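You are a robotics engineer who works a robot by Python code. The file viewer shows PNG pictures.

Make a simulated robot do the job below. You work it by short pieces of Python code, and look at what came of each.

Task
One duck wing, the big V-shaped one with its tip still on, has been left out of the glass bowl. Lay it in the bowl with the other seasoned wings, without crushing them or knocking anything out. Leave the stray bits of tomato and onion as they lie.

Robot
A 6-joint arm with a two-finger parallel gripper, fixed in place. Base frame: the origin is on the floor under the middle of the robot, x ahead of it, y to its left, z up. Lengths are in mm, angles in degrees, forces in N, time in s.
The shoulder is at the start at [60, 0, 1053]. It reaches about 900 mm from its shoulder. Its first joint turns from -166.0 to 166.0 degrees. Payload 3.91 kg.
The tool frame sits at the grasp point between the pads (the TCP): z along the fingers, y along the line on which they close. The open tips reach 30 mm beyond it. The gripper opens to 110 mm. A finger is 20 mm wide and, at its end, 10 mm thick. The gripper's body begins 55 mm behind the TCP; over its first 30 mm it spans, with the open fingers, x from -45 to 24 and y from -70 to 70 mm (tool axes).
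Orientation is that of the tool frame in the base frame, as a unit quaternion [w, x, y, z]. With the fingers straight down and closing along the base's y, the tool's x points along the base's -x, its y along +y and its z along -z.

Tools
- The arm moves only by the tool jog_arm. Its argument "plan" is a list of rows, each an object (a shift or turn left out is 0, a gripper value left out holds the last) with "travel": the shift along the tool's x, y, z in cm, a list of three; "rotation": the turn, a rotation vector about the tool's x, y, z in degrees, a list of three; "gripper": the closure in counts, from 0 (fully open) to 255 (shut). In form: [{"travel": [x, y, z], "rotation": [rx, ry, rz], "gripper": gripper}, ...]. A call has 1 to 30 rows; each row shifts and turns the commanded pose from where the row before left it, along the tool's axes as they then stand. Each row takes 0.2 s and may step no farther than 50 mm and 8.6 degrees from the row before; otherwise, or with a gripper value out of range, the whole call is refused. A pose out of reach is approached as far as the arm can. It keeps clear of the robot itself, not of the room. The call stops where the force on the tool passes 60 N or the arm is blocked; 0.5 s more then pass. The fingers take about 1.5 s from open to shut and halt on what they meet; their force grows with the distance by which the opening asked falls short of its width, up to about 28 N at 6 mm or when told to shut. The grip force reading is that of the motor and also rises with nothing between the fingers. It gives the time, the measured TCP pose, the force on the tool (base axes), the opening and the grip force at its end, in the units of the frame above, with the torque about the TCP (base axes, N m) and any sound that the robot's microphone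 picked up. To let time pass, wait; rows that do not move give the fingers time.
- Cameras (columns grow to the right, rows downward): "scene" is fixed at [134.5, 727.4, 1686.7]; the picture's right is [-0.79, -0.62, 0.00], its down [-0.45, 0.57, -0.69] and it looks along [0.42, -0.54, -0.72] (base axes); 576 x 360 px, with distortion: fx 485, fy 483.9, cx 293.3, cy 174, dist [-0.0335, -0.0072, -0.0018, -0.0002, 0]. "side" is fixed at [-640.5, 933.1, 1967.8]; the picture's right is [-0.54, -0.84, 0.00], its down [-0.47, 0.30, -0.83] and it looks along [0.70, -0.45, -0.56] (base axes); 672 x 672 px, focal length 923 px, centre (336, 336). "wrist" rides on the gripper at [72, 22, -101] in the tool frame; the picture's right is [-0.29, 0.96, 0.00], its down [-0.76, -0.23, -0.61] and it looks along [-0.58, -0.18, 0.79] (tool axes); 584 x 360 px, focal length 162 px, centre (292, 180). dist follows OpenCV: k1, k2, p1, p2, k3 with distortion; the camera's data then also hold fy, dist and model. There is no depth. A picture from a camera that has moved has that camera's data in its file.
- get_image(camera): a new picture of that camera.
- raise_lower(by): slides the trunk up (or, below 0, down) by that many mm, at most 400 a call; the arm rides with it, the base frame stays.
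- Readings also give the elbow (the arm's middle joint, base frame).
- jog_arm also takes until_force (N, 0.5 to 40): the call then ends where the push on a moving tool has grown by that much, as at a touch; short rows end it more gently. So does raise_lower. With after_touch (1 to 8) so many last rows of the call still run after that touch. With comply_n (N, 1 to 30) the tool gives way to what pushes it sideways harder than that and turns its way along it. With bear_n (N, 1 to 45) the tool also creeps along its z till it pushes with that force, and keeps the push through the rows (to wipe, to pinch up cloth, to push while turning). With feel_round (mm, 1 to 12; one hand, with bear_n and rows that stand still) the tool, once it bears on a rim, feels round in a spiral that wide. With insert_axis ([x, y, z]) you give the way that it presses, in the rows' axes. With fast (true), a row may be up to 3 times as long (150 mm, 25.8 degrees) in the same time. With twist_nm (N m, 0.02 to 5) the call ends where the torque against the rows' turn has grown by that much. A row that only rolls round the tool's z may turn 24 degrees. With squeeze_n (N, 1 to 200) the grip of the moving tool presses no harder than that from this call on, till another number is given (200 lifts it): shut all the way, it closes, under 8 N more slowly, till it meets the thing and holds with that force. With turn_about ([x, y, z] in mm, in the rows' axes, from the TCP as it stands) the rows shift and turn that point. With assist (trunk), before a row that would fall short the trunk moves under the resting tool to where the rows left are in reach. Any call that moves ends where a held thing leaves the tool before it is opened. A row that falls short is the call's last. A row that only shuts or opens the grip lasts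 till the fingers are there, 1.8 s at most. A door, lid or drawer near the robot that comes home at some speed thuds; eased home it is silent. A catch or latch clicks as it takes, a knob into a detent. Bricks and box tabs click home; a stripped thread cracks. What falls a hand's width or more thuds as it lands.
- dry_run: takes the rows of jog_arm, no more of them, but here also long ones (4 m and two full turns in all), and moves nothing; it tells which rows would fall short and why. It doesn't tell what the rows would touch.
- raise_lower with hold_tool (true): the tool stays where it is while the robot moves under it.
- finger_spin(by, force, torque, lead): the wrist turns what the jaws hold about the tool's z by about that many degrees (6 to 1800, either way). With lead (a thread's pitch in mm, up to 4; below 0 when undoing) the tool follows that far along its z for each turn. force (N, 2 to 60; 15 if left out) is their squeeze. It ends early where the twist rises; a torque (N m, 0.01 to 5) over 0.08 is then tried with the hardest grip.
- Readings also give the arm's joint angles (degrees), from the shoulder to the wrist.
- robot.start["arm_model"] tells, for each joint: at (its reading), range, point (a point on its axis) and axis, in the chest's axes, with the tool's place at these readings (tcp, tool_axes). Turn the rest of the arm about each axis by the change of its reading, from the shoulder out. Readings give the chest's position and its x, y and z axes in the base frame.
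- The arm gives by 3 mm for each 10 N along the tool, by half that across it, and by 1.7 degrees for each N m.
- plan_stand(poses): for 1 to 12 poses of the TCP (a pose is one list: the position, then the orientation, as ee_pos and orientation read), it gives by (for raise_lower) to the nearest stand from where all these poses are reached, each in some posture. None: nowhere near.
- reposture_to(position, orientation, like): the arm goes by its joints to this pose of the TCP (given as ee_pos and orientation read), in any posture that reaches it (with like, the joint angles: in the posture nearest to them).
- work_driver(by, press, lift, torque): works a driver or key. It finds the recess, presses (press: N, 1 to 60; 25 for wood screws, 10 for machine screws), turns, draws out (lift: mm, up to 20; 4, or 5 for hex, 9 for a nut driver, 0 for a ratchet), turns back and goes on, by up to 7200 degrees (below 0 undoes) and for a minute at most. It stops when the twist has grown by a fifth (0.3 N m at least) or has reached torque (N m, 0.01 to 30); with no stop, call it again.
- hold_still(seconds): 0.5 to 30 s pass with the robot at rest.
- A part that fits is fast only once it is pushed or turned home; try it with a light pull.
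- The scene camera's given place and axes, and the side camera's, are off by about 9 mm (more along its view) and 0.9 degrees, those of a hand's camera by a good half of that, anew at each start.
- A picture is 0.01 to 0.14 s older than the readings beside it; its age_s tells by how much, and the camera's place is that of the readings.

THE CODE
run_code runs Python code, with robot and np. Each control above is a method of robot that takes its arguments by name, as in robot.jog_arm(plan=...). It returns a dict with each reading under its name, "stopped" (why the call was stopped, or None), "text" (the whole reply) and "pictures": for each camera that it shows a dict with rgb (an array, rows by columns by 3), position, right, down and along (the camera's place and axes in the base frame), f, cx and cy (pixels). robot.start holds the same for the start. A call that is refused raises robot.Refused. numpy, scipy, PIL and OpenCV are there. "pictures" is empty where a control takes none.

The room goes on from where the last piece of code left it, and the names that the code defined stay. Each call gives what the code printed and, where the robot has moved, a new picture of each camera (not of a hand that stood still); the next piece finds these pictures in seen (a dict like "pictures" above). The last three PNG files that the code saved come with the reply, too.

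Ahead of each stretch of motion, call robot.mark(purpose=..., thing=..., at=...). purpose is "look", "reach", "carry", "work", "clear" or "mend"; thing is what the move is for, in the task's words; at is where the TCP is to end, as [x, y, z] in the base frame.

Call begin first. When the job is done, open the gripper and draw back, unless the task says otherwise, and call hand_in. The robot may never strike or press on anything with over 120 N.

Request:
begin()

```text
The code runs in /workdir/runs/start0.
time: 0.0
ee_pos: [394.0, -60.1, 1232.6]
orientation: [0.0, 0.0, 1.0, -0.001]
wrist_force: [0.5, 0.1, -0.9]
wrist_torque: [-0.02, 0.03, 0.0]
width: 109.9
grasp_force: 0.1
joint angles: [10.2, 4.9, 0.0, 76.9, 0.0, 98.2, -10.2]
elbow: [61.6, 1.8, 1418.3]
trunk travel left (down, up): [-493.0, 97.0]
chest position: [-1.3, 0.8, 1053.7]
chest axes: [[1.0, 0.0004, -0.0002], [-0.0004, 1.0, -0.0004], [0.0002, 0.0004, 1.0]]
at 0 s; pictures: scene, wrist, side
```

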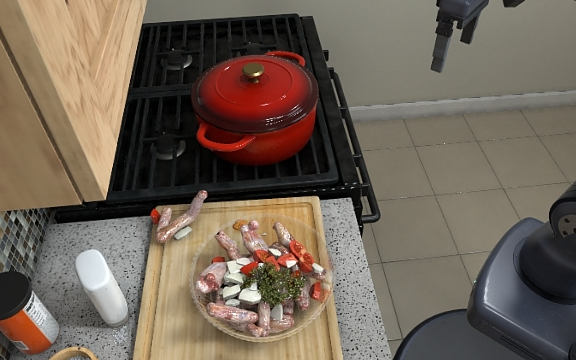

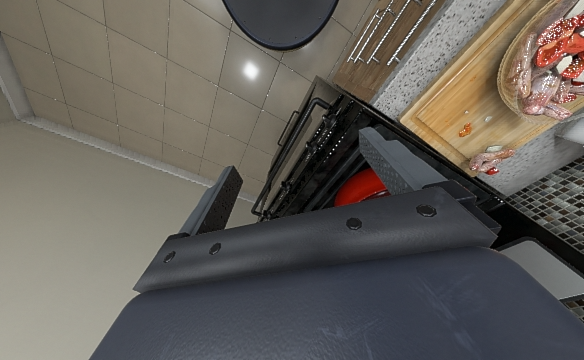

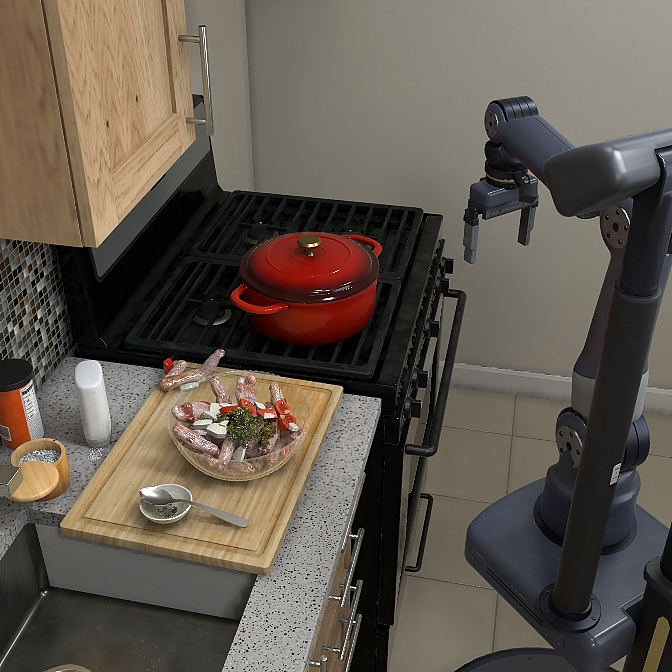

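```python
from PIL import Image
import cv2, json
S=robot.start
print({k:v for k,v in S.items() if k not in('pictures','text')})
P=S['pictures']
for k,v in P.items(): print(k,{a:b for a,b in v.items() if a!='rgb'})
def crop(p,box,s,name):
    im=Image.fromarray(p['rgb']).crop(box); im=im.resize((im.width*s,im.height*s),Image.BICUBIC); im.save(name)
crop(P['scene'],(135,170,345,350),5,'a.png')
crop(P['side'],(145,335,335,495),6,'b.png')
crop(P['wrist'],(430,0,584,190),6,'c.png')
```

```text
{'stopped': None, 'time': 0.0, 'ee_pos': [394.0, -60.1, 1232.6], 'orientation': [0.0, 0.0, 1.0, -0.001], 'wrist_force': [0.5, 0.1, -0.9], 'wrist_torque': [-0.02, 0.03, 0.0], 'width': 109.9, 'grasp_force': 0.1, 'joint angles': [10.2, 4.9, 0.0, 76.9, 0.0, 98.2, -10.2], 'elbow': [61.6, 1.8, 1418.3], 'trunk travel left (down, up)': [-493.0, 97.0], 'chest position': [-1.3, 0.8, 1053.7], 'chest axes': [[1.0, 0.0004, -0.0002], [-0.0004, 1.0, -0.0004], [0.0002, 0.0004, 1.0]], 'arm_model': {'at': [10.22, 4.94, 0.0, 76.87, 0.0, 98.2, -10.24], 'range': [[-164.0, 164.0], [-84.0, 118.0], [0.0, 0.0], [2.0, 152.0], [-164.0, 164.0], [-115.0, 115.0], [-172.0, 172.0]], 'point': [[59.8, -0.3, -165.5], [59.7, -0.4, 0.2], [69.0, -2.1, 109.0], [61.1, -0.8, 365.4], [170.0, -20.4, 351.1], [392.6, -60.5, 383.7], [392.6, -60.5, 313.7]], 'axis': [[0.0002, 0.0004, -1.0], [0.1774, 0.9841, 0.0004], [0.0, 0.0, 0.0], [0.1774, 0.9841, 0.0004], [0.974, -0.1757, 0.1427], [0.1774, 0.9841, 0.0003], [0.0002, 0.0003, -1.0]], 'slides': [False, False, False, False, False, False, False], 'tcp': [392.6, -60.5, 178.7], 'tool_axes': [[-1.0, -0.0004, -0.0002], [-0.0004, 1.0, 0.0003], [0.0002, 0.0003, -1.0]]}}
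scene {'position': array([ 134.5,  727.4, 1686.7]), 'right': array([-0.788 , -0.6157,  0.    ]), 'down': array([-0.4456,  0.5702, -0.6902]), 'along': array([ 0.425 , -0.5438, -0.7236]), 'f': 485.0, 'cx': 293.3, 'cy': 174.0, 'fy': 483.9, 'dist': array([-0.0335, -0.0072, -0.0018, -0.0002,  0.    ]), 'model': 'radial', 'age_s': 0.032}
wrist {'position': array([ 320.3,  -38.3, 1333.1]), 'right': array([ 2.889e-01,  9.574e-01, -1.000e-04]), 'down': array([ 0.7605, -0.2295,  0.6074]), 'along': array([ 0.5815, -0.1755, -0.7944]), 'f': 161.6, 'cx': 292.0, 'cy': 180.0, 'age_s': 0.034}
side {'position': array([-640.5,  933.1, 1967.8]), 'right': array([-0.5409, -0.8411,  0.    ]), 'down': array([-0.4734,  0.3044, -0.8266]), 'along': array([ 0.6952, -0.4471, -0.5628]), 'f': 923.2, 'cx': 336.0, 'cy': 336.0, 'age_s': 0.036}
at 0 s; pictures: a.png, b.png, c.png
```

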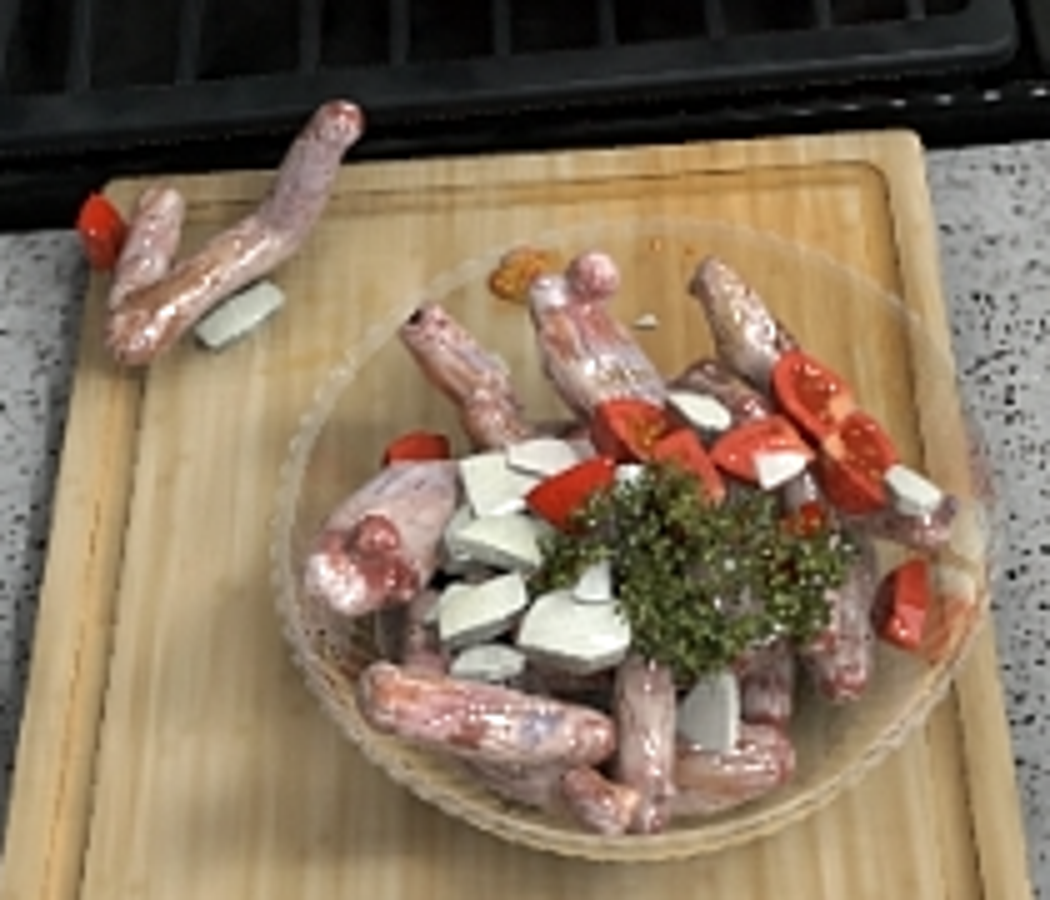

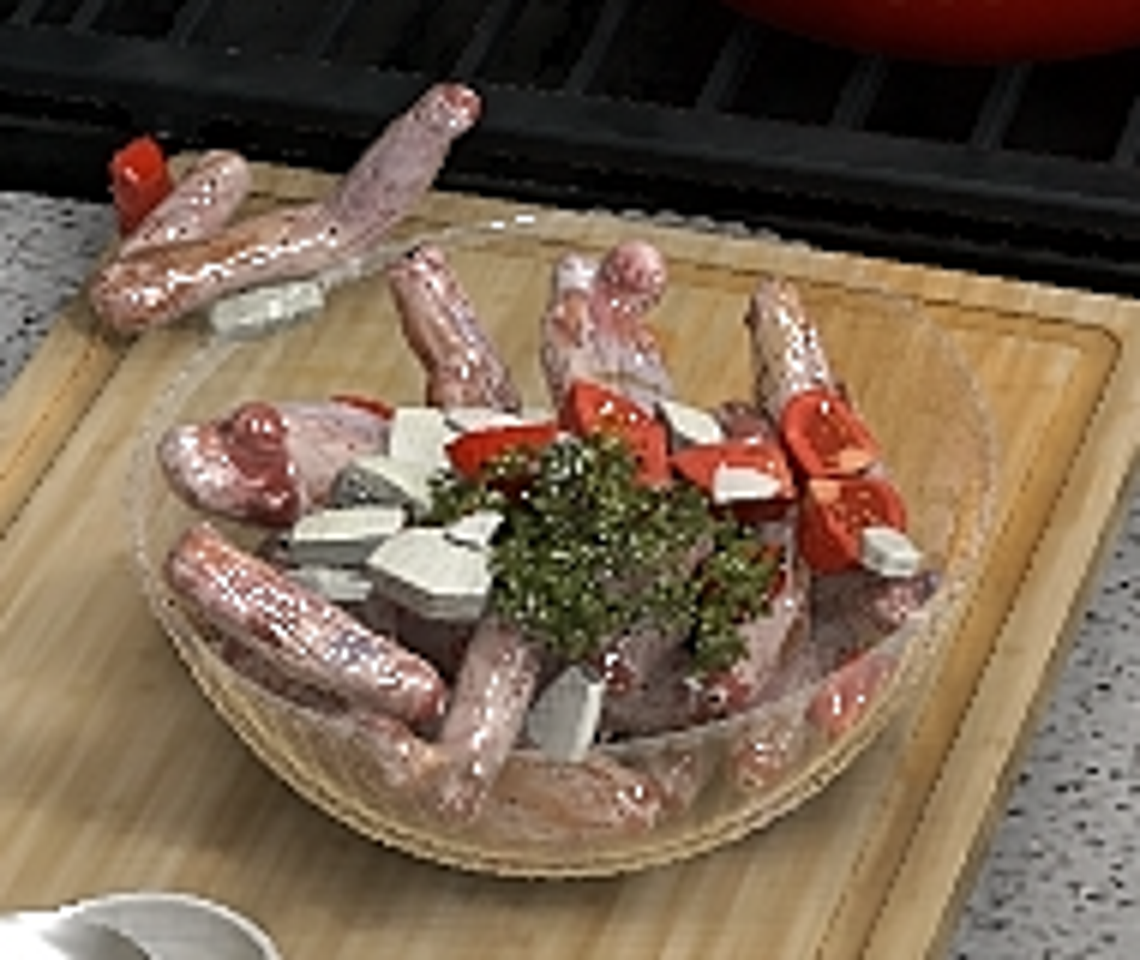

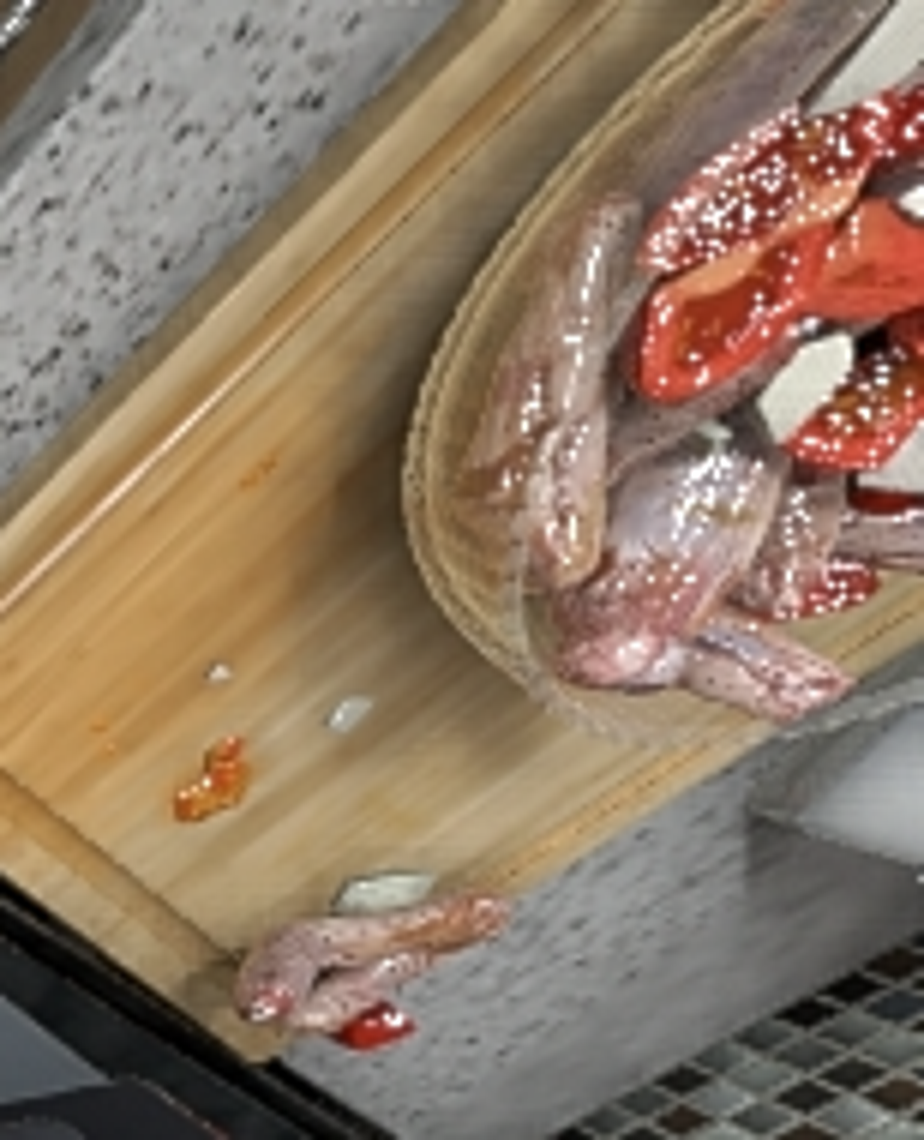

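```python
from scipy.spatial.transform import Rotation as Rot
from scipy.optimize import least_squares
np.set_printoptions(precision=1,suppress=True)
def Rc(p): return np.array([p['right'],p['down'],p['along']],float)
def KK(p): return np.array([[p['f'],0,p['cx']],[0,p.get('fy',p['f']),p['cy']],[0,0,1.]])
def ray(p,uv):
    d=p.get('dist',None)
    n=cv2.undistortPoints(np.array([[uv]],float),KK(p),None if d is None else np.array(d,float))[0,0]
    v=Rc(p).T@np.array([n[0],n[1],1]); return np.array(p['position'],float),v/np.linalg.norm(v)
def proj(p,X):
    X=np.atleast_2d(X).astype(float); c=(X-p['position'])@Rc(p).T
    d=p.get('dist',np.zeros(5))
    return cv2.projectPoints(c,np.zeros(3),np.zeros(3),KK(p),np.array(d,float))[0][:,0]
def tri(obs):
    A=np.zeros((3,3));b=np.zeros(3)
    rs=[ray(p,uv) for p,uv in obs]
    for o,v in rs:
        M=np.eye(3)-np.outer(v,v);A+=M;b+=M@o
    X=np.linalg.solve(A,b)
    return X,[np.linalg.norm(np.cross(X-o,v)) for o,v in rs]
def onz(p,uv,z):
    o,v=ray(p,uv);return o+v*(z-o[2])/v[2]
a=lambda x,y:(135+x/5,170+y/5)
b=lambda x,y:(145+x/6,335+y/6)
c=lambda x,y:(430+x/6,y/6)
F={'tipend':(a(343,115),b(457,103),c(266,1003)),
'elbow':(a(133,340),b(120,300),c(488,915)),
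'otherend':(a(162,203),b(226,168),c(305,1015)),
'tomato':(a(100,228),b(140,183),c(375,1026)),
'onion':(a(240,315),b(268,308),c(385,892)),
'bend':(a(275,232),b(335,228),c(305,945)),
'tom1':(a(812,390),b(828,432),c(725,325)),
'onionb':(a(700,410),b(690,423),c(805,385)),
'w1end':(a(425,318),b(420,262),c(825,690)),
'w3end':(a(708,272),b(775,295),c(565,565)),
'boardcorner':(a(110,182),None,c(262,1060)),
'boardcorner2':(a(915,132),(342.5,387),None),
'smear':(a(522,275),None,c(210,785)),
'crumb':(a(646,321),None,c(218,671)),
'knob':((253,69),(309,241),None),
}
for k,f in F.items():
    obs=[(P[n],u) for n,u in zip(('scene','side','wrist'),f) if u is not None]
    X,e=tri(obs);print(k,X,np.array(e))
```

```text
tipend [664.8 345.6 975.9] [ 7.2  7.8 10.3]
elbow [672.5 458.6 941.5] [ 9.   9.1 11.6]
otherend [714.  404.3 941.7] [7.4 6.5 9.1]
tomato [721.4 430.4 945.6] [ 8.4  9.2 12.7]
onion [654.1 420.2 933.4] [ 7.4  7.6 11.1]
bend [667.9 388.1 942.1] [ 8.4  7.9 10.4]
tom1 [ 427.3  351.6 1005.5] [6.3 5.8 9.5]
onionb [ 451.   381.5 1005.4] [5.6 5.6 8.1]
w1end [ 540.9  418.4 1021.1] [5.4 6.7 8.2]
w3end [ 482.7  336.7 1011.1] [4.5 5.2 7.5]
boardcorner [745.2 401.  937.3] [8.1 8.1]
boardcorner2 [498.5 182.6 928.8] [4.6 4.6]
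smear [581.4 333.3 934.4] [6.1 6.1]
crumb [529.5 320.7 934.7] [6.9 6.9]
knob [ 710.4  124.4 1121.1] [3.2 3.2]
at 0 s; pictures: none, as the robot has not moved
```

```python
crop(P['scene'],(410,0,530,90),9,'a.png')
crop(P['side'],(450,150,560,280),8,'b.png')
crop(P['wrist'],(0,0,584,360),2,'c.png')
```

```text
at 0 s; pictures: a.png, b.png, c.png
```

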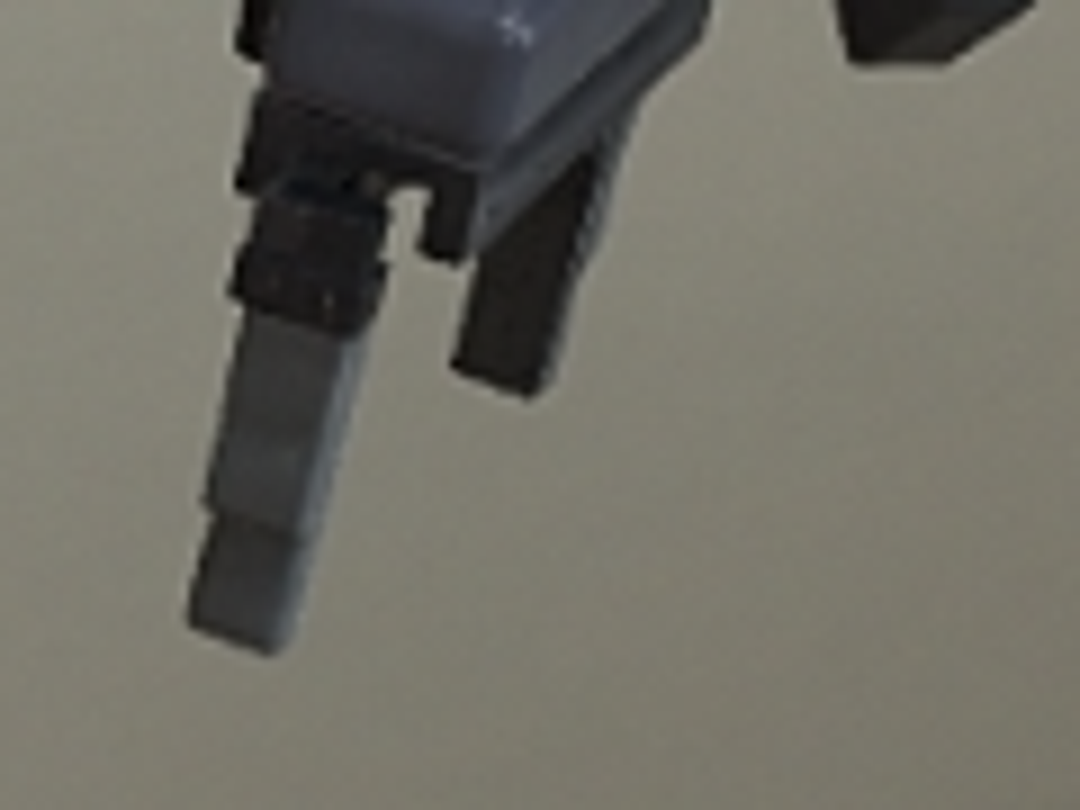

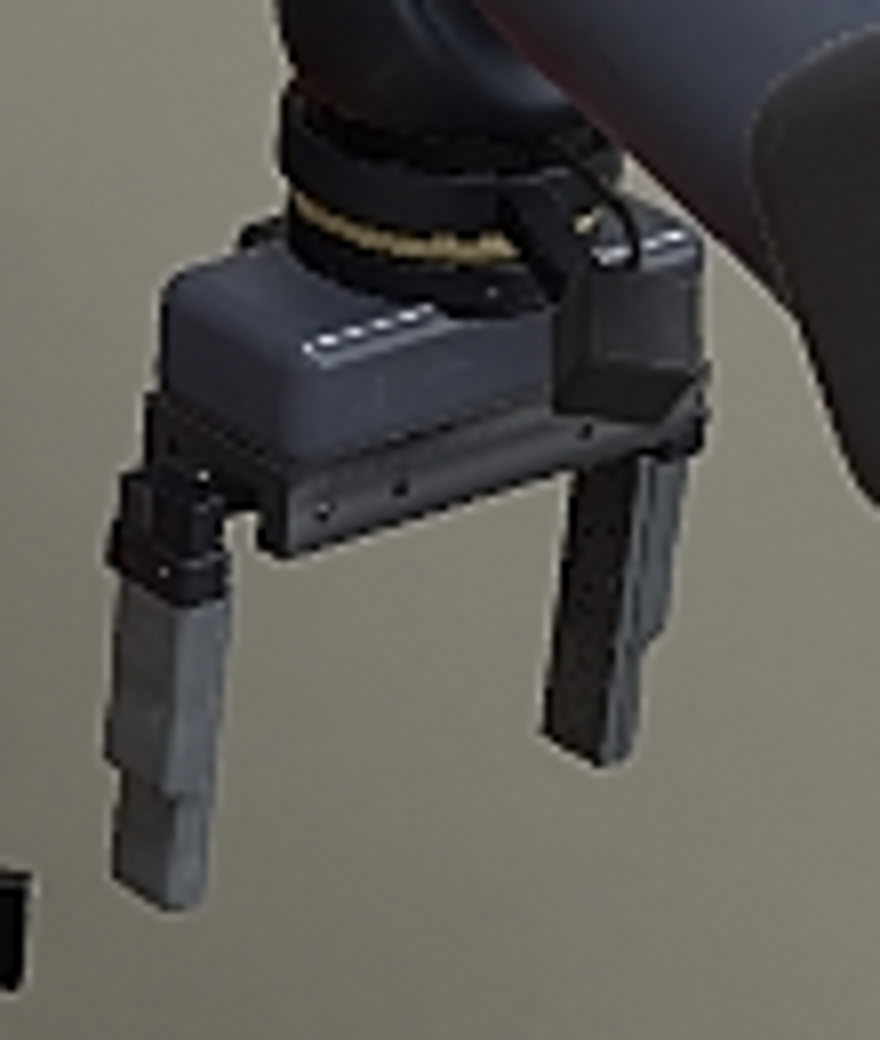

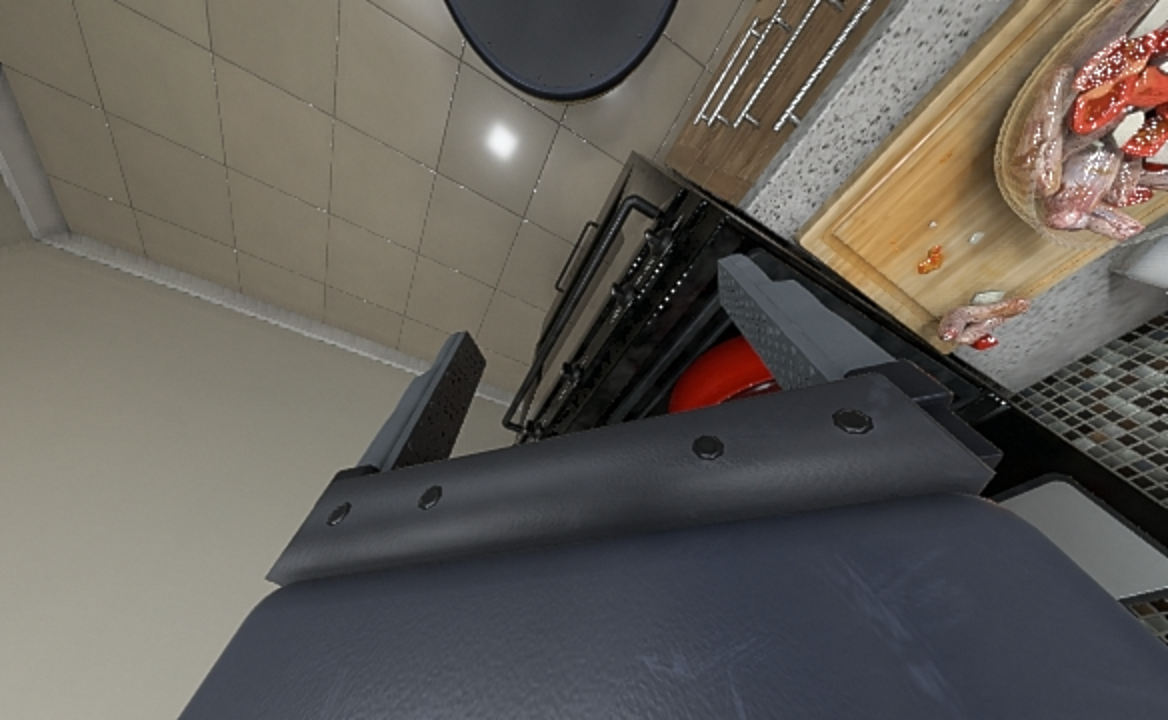

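```python
def Rq(q): return Rot.from_quat([q[1],q[2],q[3],q[0]]).as_matrix()
def pose(r): return np.array(r['ee_pos'],float),Rq(r['orientation'])
p0,R0=pose(S)
def corr(p,name,x,R=None):
    i={'scene':0,'side':1,'wrist':2}[name]; d=x[6*i:6*i+6]
    C=Rc(p); q=dict(p)
    q['position']=np.array(p['position'])+C.T@d[:3]
    C2=Rot.from_rotvec(np.radians(d[3:])).as_matrix()@C
    q['right'],q['down'],q['along']=C2
    return q
sa=lambda x,y:(410+x/9,y/9); sb=lambda x,y:(450+x/8,150+y/8); sc=lambda x,y:(x/2,y/2)
known=[]
for n,f,l in [('scene',sa,[((-10,65,30),(187,625)),((10,65,30),(272,658)),((-10,-55,30),(449,367)),((10,-55,30),(533,401))]),
 ('side',sb,[((-10,65,30),(113,877)),((10,65,30),(168,912)),((10,55,30),(205,902)),((-10,-55,30),(540,735)),((10,-55,30),(597,769)),((10,-65,30),(632,760))]),
 ('wrist',sc,[((10,-55,30),(467,331)),((-10,-55,30),(486,362)),((10,-65,30),(451,336)),((10,55,30),(718,259)),((10,65,30),(745,254)),((-10,55,30),(720,303))])]:
    for t,uv in l:
        X=p0+R0@np.array(t); known.append((n,P[n],X,f(*uv))); print(n,t,proj(P[n],X)[0]-f(*uv))
F['boardcorner2']=(a(915,132),(342.5,387),(399,119))
tracks={k:[(n,P[n],u) for n,u in zip(('scene','side','wrist'),f) if u is not None] for k,f in F.items()}
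def BA(tracks,known):
    ks=list(tracks)
    X0=np.array([tri([(p,u) for n,p,u in tracks[k]])[0] for k in ks])
    sig=np.array([5,5,8,.55,.55,.55]*2+[3,3,4,.35,.35,.35])
    def res(x):
        r=list(x[:18]/sig)
        for n,p,X,uv in known: r+=list((proj(corr(p,n,x),X)[0]-uv)/0.7)
        for i,k in enumerate(ks):
            for n,p,uv in tracks[k]: r+=list((proj(corr(p,n,x),x[18+3*i:21+3*i])[0]-uv)/1.0)
        return np.array(r)
    s=least_squares(res,np.r_[np.zeros(18),X0.ravel()],loss='soft_l1')
    print(np.round(s.x[:18].reshape(3,6),2).tolist(),s.cost)
    out={}
    for i,k in enumerate(ks):
        out[k]=s.x[18+3*i:21+3*i]
        print(k,out[k],np.array([np.linalg.norm(proj(corr(p,n,s.x),out[k])[0]-uv) for n,p,uv in tracks[k]]))
    print(np.array([np.linalg.norm(proj(corr(p,n,s.x),X)[0]-uv) for n,p,X,uv in known]))
    return s.x[:18],out
cx,pts=BA(tracks,known)
```

```text
scene (-10, 65, 30) [-6.5 -6.8]
scene (10, 65, 30) [-5.7 -6.5]
scene (-10, -55, 30) [-6.5 -5.8]
scene (10, -55, 30) [-6.1 -6.2]
side (-10, 65, 30) [-1.4 -8.4]
side (10, 65, 30) [-0.7 -8. ]
side (10, 55, 30) [-0.8 -8.3]
side (-10, -55, 30) [-1.6 -8.8]
side (10, -55, 30) [-1.  -8.5]
side (10, -65, 30) [-1.1 -8.8]
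wrist (10, -55, 30) [0.6 0.7]
wrist (-10, -55, 30) [0.8 1. ]
wrist (10, -65, 30) [-0.6  0.8]
wrist (10, 55, 30) [-7.   4.4]
wrist (10, 65, 30) [-8.1  3.5]
wrist (-10, 55, 30) [-6.4  2.8]
[[-0.3, -5.27, -6.71, -0.29, 0.77, 0.15], [-1.14, -0.2, 2.95, -0.49, -0.01, 0.2], [-2.24, 0.57, 8.02, 0.03, 0.09, -0.04]] 14.630058153915012
tipend [679.  342.2 975.3] [0.2 0.2 0. ]
elbow [686.2 456.3 940.2] [0.8 0.7 0.8]
otherend [729.3 401.6 940.6] [0.4 0.7 0.6]
tomato [735.5 428.3 944.2] [0.1 0.6 1.1]
onion [667.6 417.3 932.4] [0.3 0.3 0.5]
bend [682.  385.  941.2] [0.5 0.5 0.1]
tom1 [ 438.6  346.1 1005.3] [0.8 0.2 0.9]
onionb [ 462.4  376.6 1005. ] [0.2 0.2 0.1]
w1end [ 553.   414.7 1020.5] [0.7 0.2 0.5]
w3end [ 494.2  331.7 1011.2] [0.9 0.6 0.7]
boardcorner [763.8 403.1 929. ] [0.1 0.2]
boardcorner2 [519.3 172.5 925.5] [0.4 0.5 1.4]
smear [595.7 332.3 928. ] [0.4 0.6]
crumb [542.3 318.9 928.7] [0. 0.]
knob [ 746.6  105.8 1113.6] [0.2 0.2]
[0.5 0.5 0.4 0.1 0.4 0.5 0.3 0.6 0.1 0.3 0.7 1.1 1.6 0.6 0.6 0.5]
at 0 s; pictures: none, as the robot has not moved
```

```python
C={n:corr(P[n],n,cx) for n in P}
print('cab corner',tri([(C['scene'],(105,200)),(C['side'],(96,247))]))
X,_=tri([(C['scene'],(105,200)),(C['side'],(96,247))])
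print('cab far',onz(C['side'],(195,139),X[2]), onz(C['side'],(0,238),X[2]), onz(C['scene'],(0,210),X[2]))
print('bottle top',tri([(C['scene'],(90,262)),(C['side'],(88,370))]))
def ortho(p,z,x0,x1,y0,y1,s):
    xs=np.arange(x1,x0,-1/s);ys=np.arange(y1,y0,-1/s)
    XX,YY=np.meshgrid(xs,ys,indexing='ij')
    uv=proj(p,np.c_[XX.ravel(),YY.ravel(),np.full(XX.size,z)]).astype(np.float32).reshape(*XX.shape,2)-0.5
    im=cv2.remap(p['rgb'],uv[...,0],uv[...,1],cv2.INTER_CUBIC)
    st=20 if s>3 else 50
    for x in range(int(np.ceil(x0/st)*st),x1,st):
        r=int((x1-x)*s);cv2.putText(im,str(x),(0,r),0,.45,(0,255,255),1)
        for y in range(int(np.ceil(y0/st)*st),y1,st):
            cc=int((y1-y)*s);cv2.drawMarker(im,(cc,r),(0,255,255),0,6)
            cv2.putText(im,str(y),(cc-12,12),0,.45,(0,255,255),1)
    return im
# rim circle fit
rs=[a(*u) for u in [(275,560),(290,450),(345,355),(440,280),(640,217),(780,240),(900,305),(985,450),(995,560),(960,670)]]
rb=[b(*u) for u in [(125,490),(160,395),(250,312),(400,245),(525,218),(680,218),(850,268),(960,365),(997,470),(970,570),(860,670),(700,733),(380,725),(200,630)]]
def rr(v):
    r=[]
    for p,l in((C['scene'],rs),(C['side'],rb)):
        for u in l: r.append(np.linalg.norm(onz(p,u,v[2])[:2]-v[:2])-v[3])
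    return r
s=least_squares(rr,[480,420,1010,120]);print('rim',s.x,np.array(rr(s.x)))
rim=s.x
Image.fromarray(np.hstack([ortho(C[n],940,620,780,320,490,3.2) for n in C])).save('a.png')
Image.fromarray(np.hstack([ortho(C[n],1000,330,620,270,560,2.5) for n in ('scene','side')])).save('b.png')
im=np.hstack([np.array(Image.fromarray(P['scene']['rgb']).crop((145,185,215,250)).resize((840,780),Image.LANCZOS)),np.array(Image.fromarray(P['side']['rgb']).crop((156,340,226,405)).resize((840,780),Image.LANCZOS))])
Image.fromarray(im).save('c.png')
```

```text
cab corner (array([ 416.7,  623.9, 1398.5]), [np.float64(0.5498598754534256), np.float64(0.5498598754536399)])
cab far [ 683.9  356.1 1398.5] [ 507.7  720.8 1398.5] [ 475.3  684.8 1398.5]
bottle top (array([ 667.4,  596.3, 1039.2]), [np.float64(0.7273657144816834), np.float64(0.7273657144816593)])
rim [ 449.6  421.8 1018.   117.6] [ 0.8  0.9  0.8 -1.3  0.4 -1.3 -0.6 -2.6 -0.3  2.3  1.7  2.   0.7 -1.
 -0.2  0.3 -0.1 -1.4  0.7  2.8  2.2  0.9 -3.9 -3.8]
at 0 s; pictures: a.png, b.png, c.png
```

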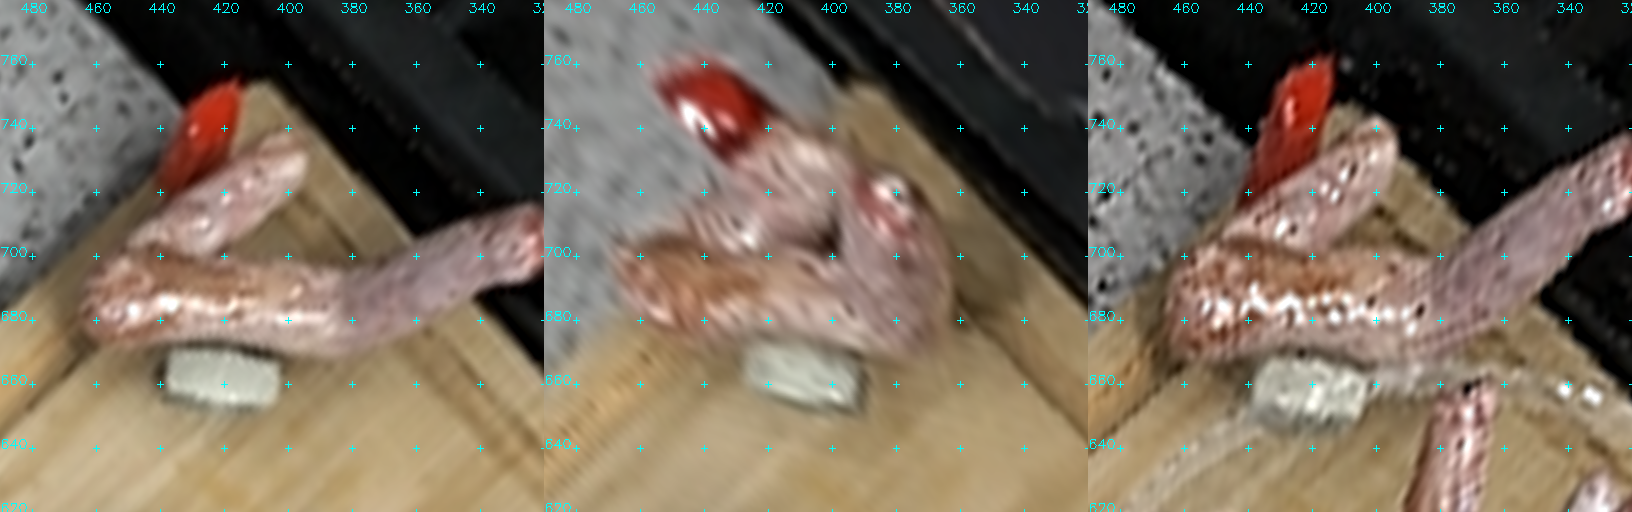

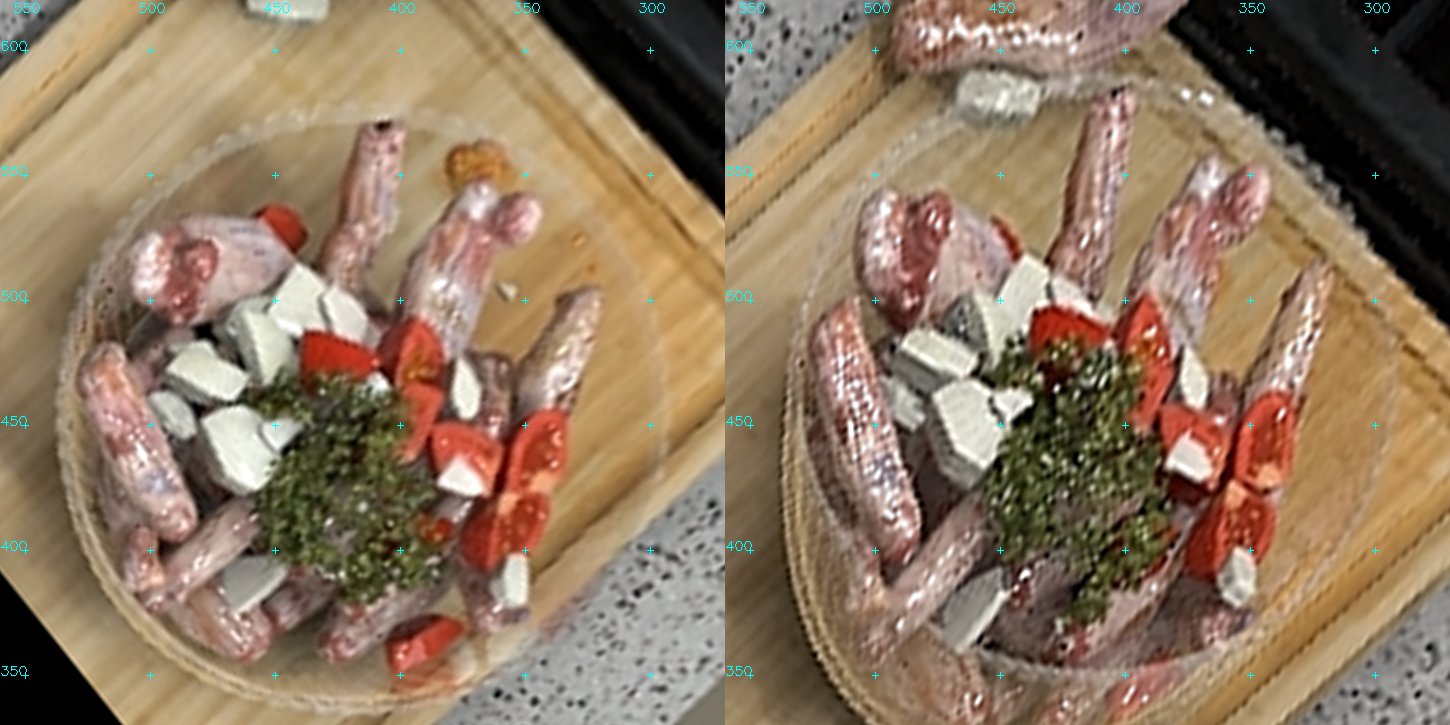

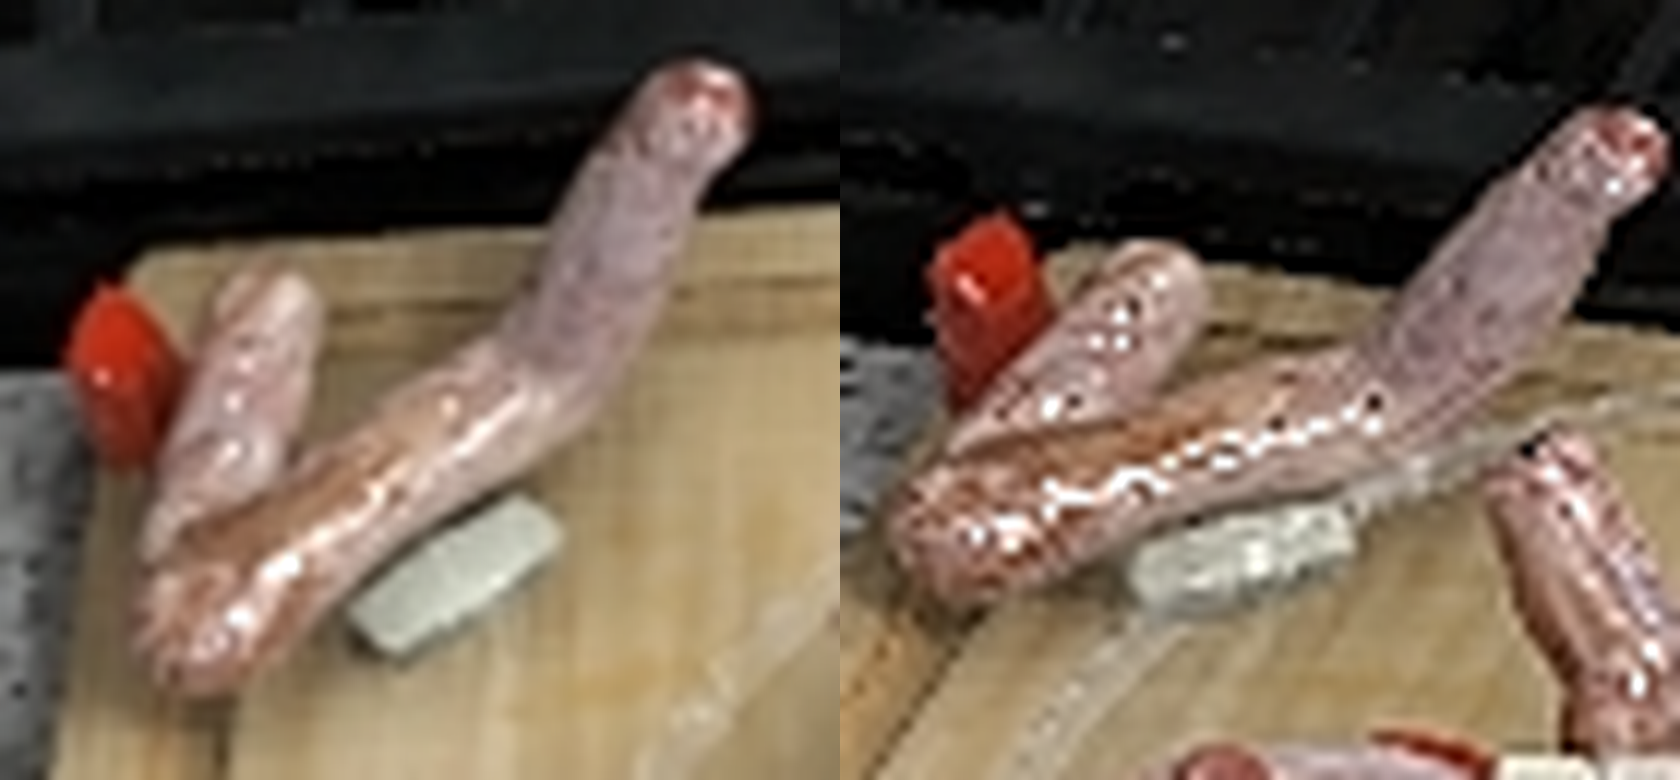

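```python
print('pot handle',tri([(C['scene'],(205,143)),(C['side'],(240,305))]))
def mkR(z,ydir):
    z=np.array(z,float);z/=np.linalg.norm(z);y=np.array(ydir,float);y-=z*(y@z);y/=np.linalg.norm(y);return np.c_[np.cross(y,z),y,z]
def rows(poses,p,R,grips=None):
    out=[]
    for i,(q,Q) in enumerate(poses):
        r={'travel':(R.T@(q-p)/10).tolist(),'rotation':Rot.from_matrix(R.T@Q).as_rotvec(degrees=True).tolist()}
        if grips is not None: r['gripper']=int(round(grips[i]))
        out.append(r);p,R=q,Q
    return out
from math import comb
def path(ctrl,Ra,Rb,n,rot_span=(0,1)):
    ctrl=np.array(ctrl,float);m=len(ctrl)-1
    t=np.linspace(0,1,400);B=sum(comb(m,i)*(t**i*(1-t)**(m-i))[:,None]*ctrl[i] for i in range(m+1))
    L=np.r_[0,np.cumsum(np.linalg.norm(np.diff(B,axis=0),axis=1))];L/=L[-1]
    rv=Rot.from_matrix(Ra.T@Rb).as_rotvec();out=[]
    for k in range(1,n+1):
        u=k/n;s=u*u*(3-2*u)
        w=np.clip((u-rot_span[0])/(rot_span[1]-rot_span[0]),0,1);w=w*w*(3-2*w)
        out.append((np.array([np.interp(s,L,B[:,j]) for j in range(3)]),Ra@Rot.from_rotvec(rv*w).as_matrix()))
    return out
# closing axis square to the wing (which runs along y)
yd=np.array([np.cos(np.radians(8)),0,np.sin(np.radians(8))])
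zd=np.cos(np.radians(17))*np.array([yd[2],0,-yd[0]])+np.sin(np.radians(17))*np.array([0,1,0])
Rg=mkR(zd,yd);print(np.round(Rg,3).tolist())
tipc=np.array([686,388,935.]);G=tipc-30*Rg[:,2];pre=G-65*Rg[:,2];print(G,pre)
ps=path([p0,[470,170,1232],pre-130*Rg[:,2]+[-50,10,0],pre],R0,Rg,20,(0,.92))
for q,Q in ps: print(q,q+Q@[72,22,-101],q-205*Q[:,2], round(np.linalg.norm(q[:2]-[746,106])))
pl=rows(ps+[(G,Rg)],p0,R0)
print(max(np.linalg.norm(r['travel']) for r in pl[:-1]),max(np.linalg.norm(r['rotation']) for r in pl))
print(robot.dry_run(plan=pl)['text'])
```

```text
pot handle (array([ 744.8,  265.6, 1019.1]), [np.float64(0.36684829218334986), np.float64(0.36684829218364406)])
[[-0.041, 0.99, 0.133], [0.956, -0.0, 0.292], [0.29, 0.139, -0.947]]
[682.  379.2 963.4] [ 673.4  360.2 1025. ]
[ 395.3  -56.1 1232.6] [ 323.7  -33.3 1333.7] [ 395.5  -56.3 1437.6] 386
[ 399.2  -44.8 1232.4] [ 328.8  -20.1 1333.9] [ 400.   -46.7 1437.4] 378
[ 405.5  -27.  1231.9] [ 337.1    0.4 1334.1] [ 407.   -31.7 1436.9] 366
[ 414.3   -3.7 1230.7] [ 348.8   27.1 1333.8] [ 416.6  -12.  1435.5] 349
[ 425.6   24.1 1228.4] [ 363.8   58.7 1332.6] [ 428.4   11.4 1433. ] 331
[ 439.4   55.5 1224.7] [ 382.3   93.8 1330.2] [ 442.3   37.7 1428.9] 311
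[ 455.5   89.4 1219.1] [ 404.   131.2 1326.1] [ 457.9   66.  1422.7] 291
[ 473.9  124.6 1211.3] [ 428.7  169.4 1320. ] [ 475.1   95.6 1414.2] 273
[ 494.2  160.3 1201.2] [ 455.8  207.2 1311.6] [ 493.4  125.6 1403.2] 258
[ 516.   195.2 1188.5] [ 484.6  243.4 1300.6] [ 512.6  155.2 1389.6] 247
[ 538.8  228.5 1173.4] [ 514.5  277.1 1287. ] [ 532.2  183.6 1373.3] 241
[ 562.   259.2 1155.8] [ 544.4  307.2 1271. ] [ 551.6  210.1 1354.6] 239
[ 584.8  286.4 1136.3] [ 573.3  333.2 1252.7] [ 570.6  233.8 1333.9] 242
[ 606.3  309.5 1115.3] [ 600.2  354.6 1232.7] [ 588.4  254.2 1311.9] 247
[ 625.8  327.9 1093.7] [ 624.2  371.1 1212. ] [ 604.5  270.6 1289.4] 252
[ 642.5  341.6 1072.7] [ 644.4  383.1 1191.7] [ 618.4  282.9 1267.7] 257
[ 655.9  350.9 1053.8] [ 660.1  391.  1173.2] [ 629.7  291.4 1248.3] 261
[ 665.5  356.5 1038.6] [ 670.8  395.9 1158.1] [ 638.3  296.6 1232.8] 263
[ 671.4  359.4 1028.5] [ 676.8  398.7 1148.1] [ 644.1  299.4 1222.7] 264
[ 673.4  360.2 1025. ] [ 678.8  399.5 1144.5] [ 646.1  300.3 1219.1] 264
4.31089750405308 7.352641520762703
every row is in reach
at 0 s; pictures: scene, wrist, side
```

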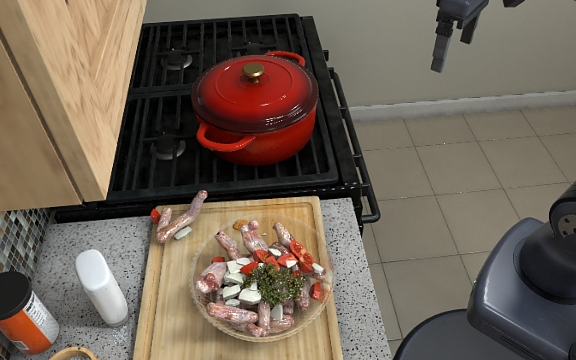

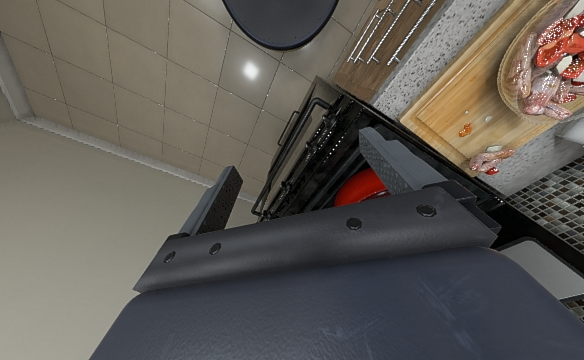

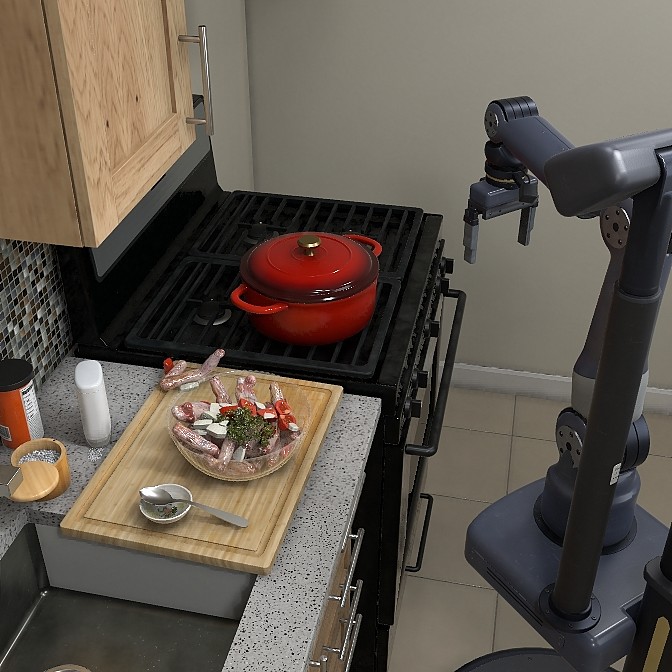

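```python
robot.mark(purpose="reach",thing="the V-shaped duck wing",at=G.tolist())
g=np.clip(np.arange(1,21)/15,0,1)*153
r1=robot.jog_arm(plan=rows(ps,p0,R0,g))
print(r1['text']); cp,cR=ps[-1]
```

```text
time: 5.1
ee_pos: [672.3, 361.2, 1025.6]
orientation: [-0.055, 0.69, 0.705, 0.154]
wrist_force: [-0.1, -0.6, 0.2]
wrist_torque: [0.02, 0.0, 0.0]
width: 44.1
grasp_force: 0.0
joint angles: [-27.1, 65.4, 0.0, 21.4, 11.8, 78.4, 114.9]
elbow: [344.8, 144.8, 1232.5]
joints allow a turn about the tool's z of: [50.0, -280.0]
trunk travel left (down, up): [-493.0, 97.0]
chest position: [1.4, 0.5, 1052.6]
chest axes: [[1.0, 0.0, -0.0011], [0.0, 1.0, -0.0012], [0.0011, 0.0012, 1.0]]
at 5 s; pictures: scene, wrist, side
```

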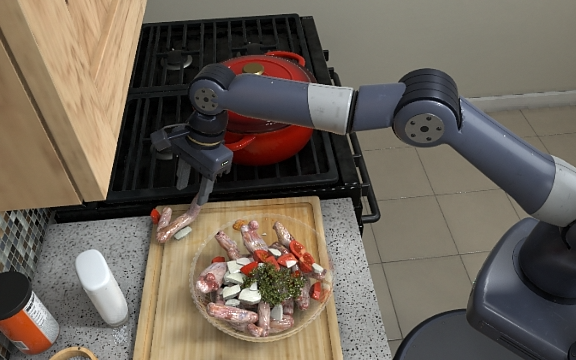

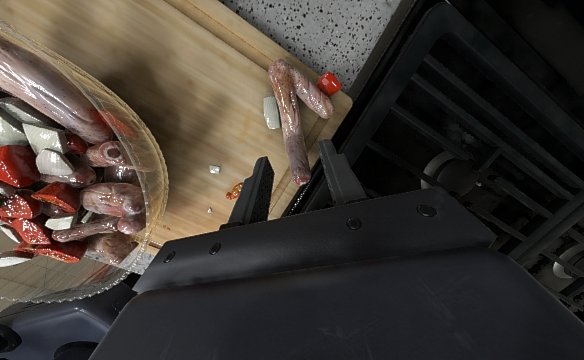

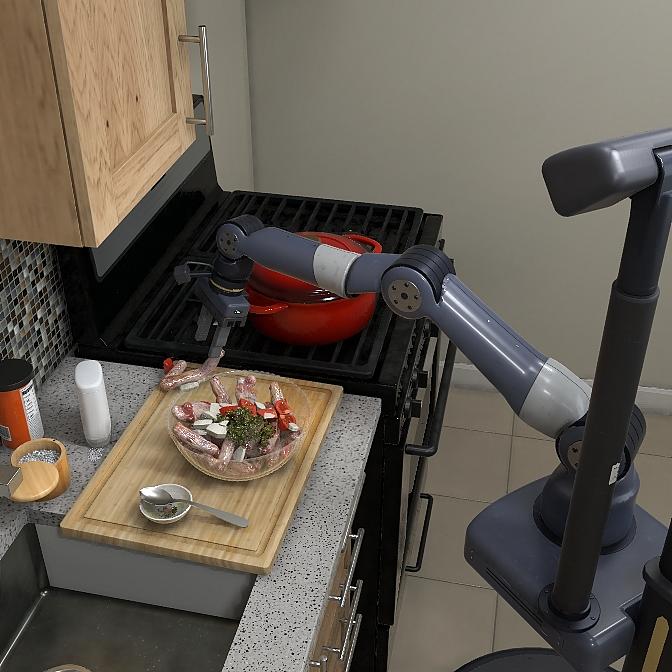

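```python
P1=dict(seen);p1,R1=pose(r1)
crop(P1['wrist'],(200,45,370,220),6,'a.png')
crop(P1['scene'],(145,150,245,250),9,'b.png')
crop(P1['side'],(155,295,255,395),9,'c.png')
W1=corr(P1['wrist'],'wrist',cx)
for k in pts: print(k,(proj(W1,pts[k])[0]-[200,45])*6)
for t in [(10,22,30),(10,32,30),(-10,22,30),(10,-22,30),(10,-32,30),(-10,-32,30),(-10,-22,30)]:
    X=p1+R1@t;print(t,(proj(W1,X)[0]-[200,45])*6,(proj(C['scene'],X)[0]-[145,150])*9,(proj(C['side'],X)[0]-[155,295])*9)
```

```text
tipend [623.7 782.8]
elbow [472.9 105. ]
otherend [780.2 365. ]
tomato [790.1 191.5]
onion [443.4 378.8]
bend [562.7 526.2]
tom1 [-834.4 1240.9]
onionb [-839.4 1038.8]
w1end [-553.8  624.9]
w3end [-491.4 1248.1]
boardcorner [932.8 311.5]
boardcorner2 [ 219.2 1422. ]
smear [260.8 861.8]
crumb [ 67.6 975.2]
knob [1829.4 2821.4]
(10, 22, 30) [711.3 553.6] [321.2 364.1] [384.3 413.8]
(10, 32, 30) [785.  533.1] [288.8 338.5] [363.  385.6]
(-10, 22, 30) [737.7 677.4] [388.9 329. ] [468.3 407.4]
(10, -22, 30) [409.6 637.9] [466.5 478.9] [479.8 540.3]
(10, -32, 30) [345.7 655.7] [500.2 505.5] [502.  569.7]
(-10, -32, 30) [398.2 763.9] [566.5 467.4] [586.8 562. ]
(-10, -22, 30) [457.8 748.7] [533.1 441.4] [564.5 533. ]
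at 5 s; pictures: a.png, b.png, c.png
```

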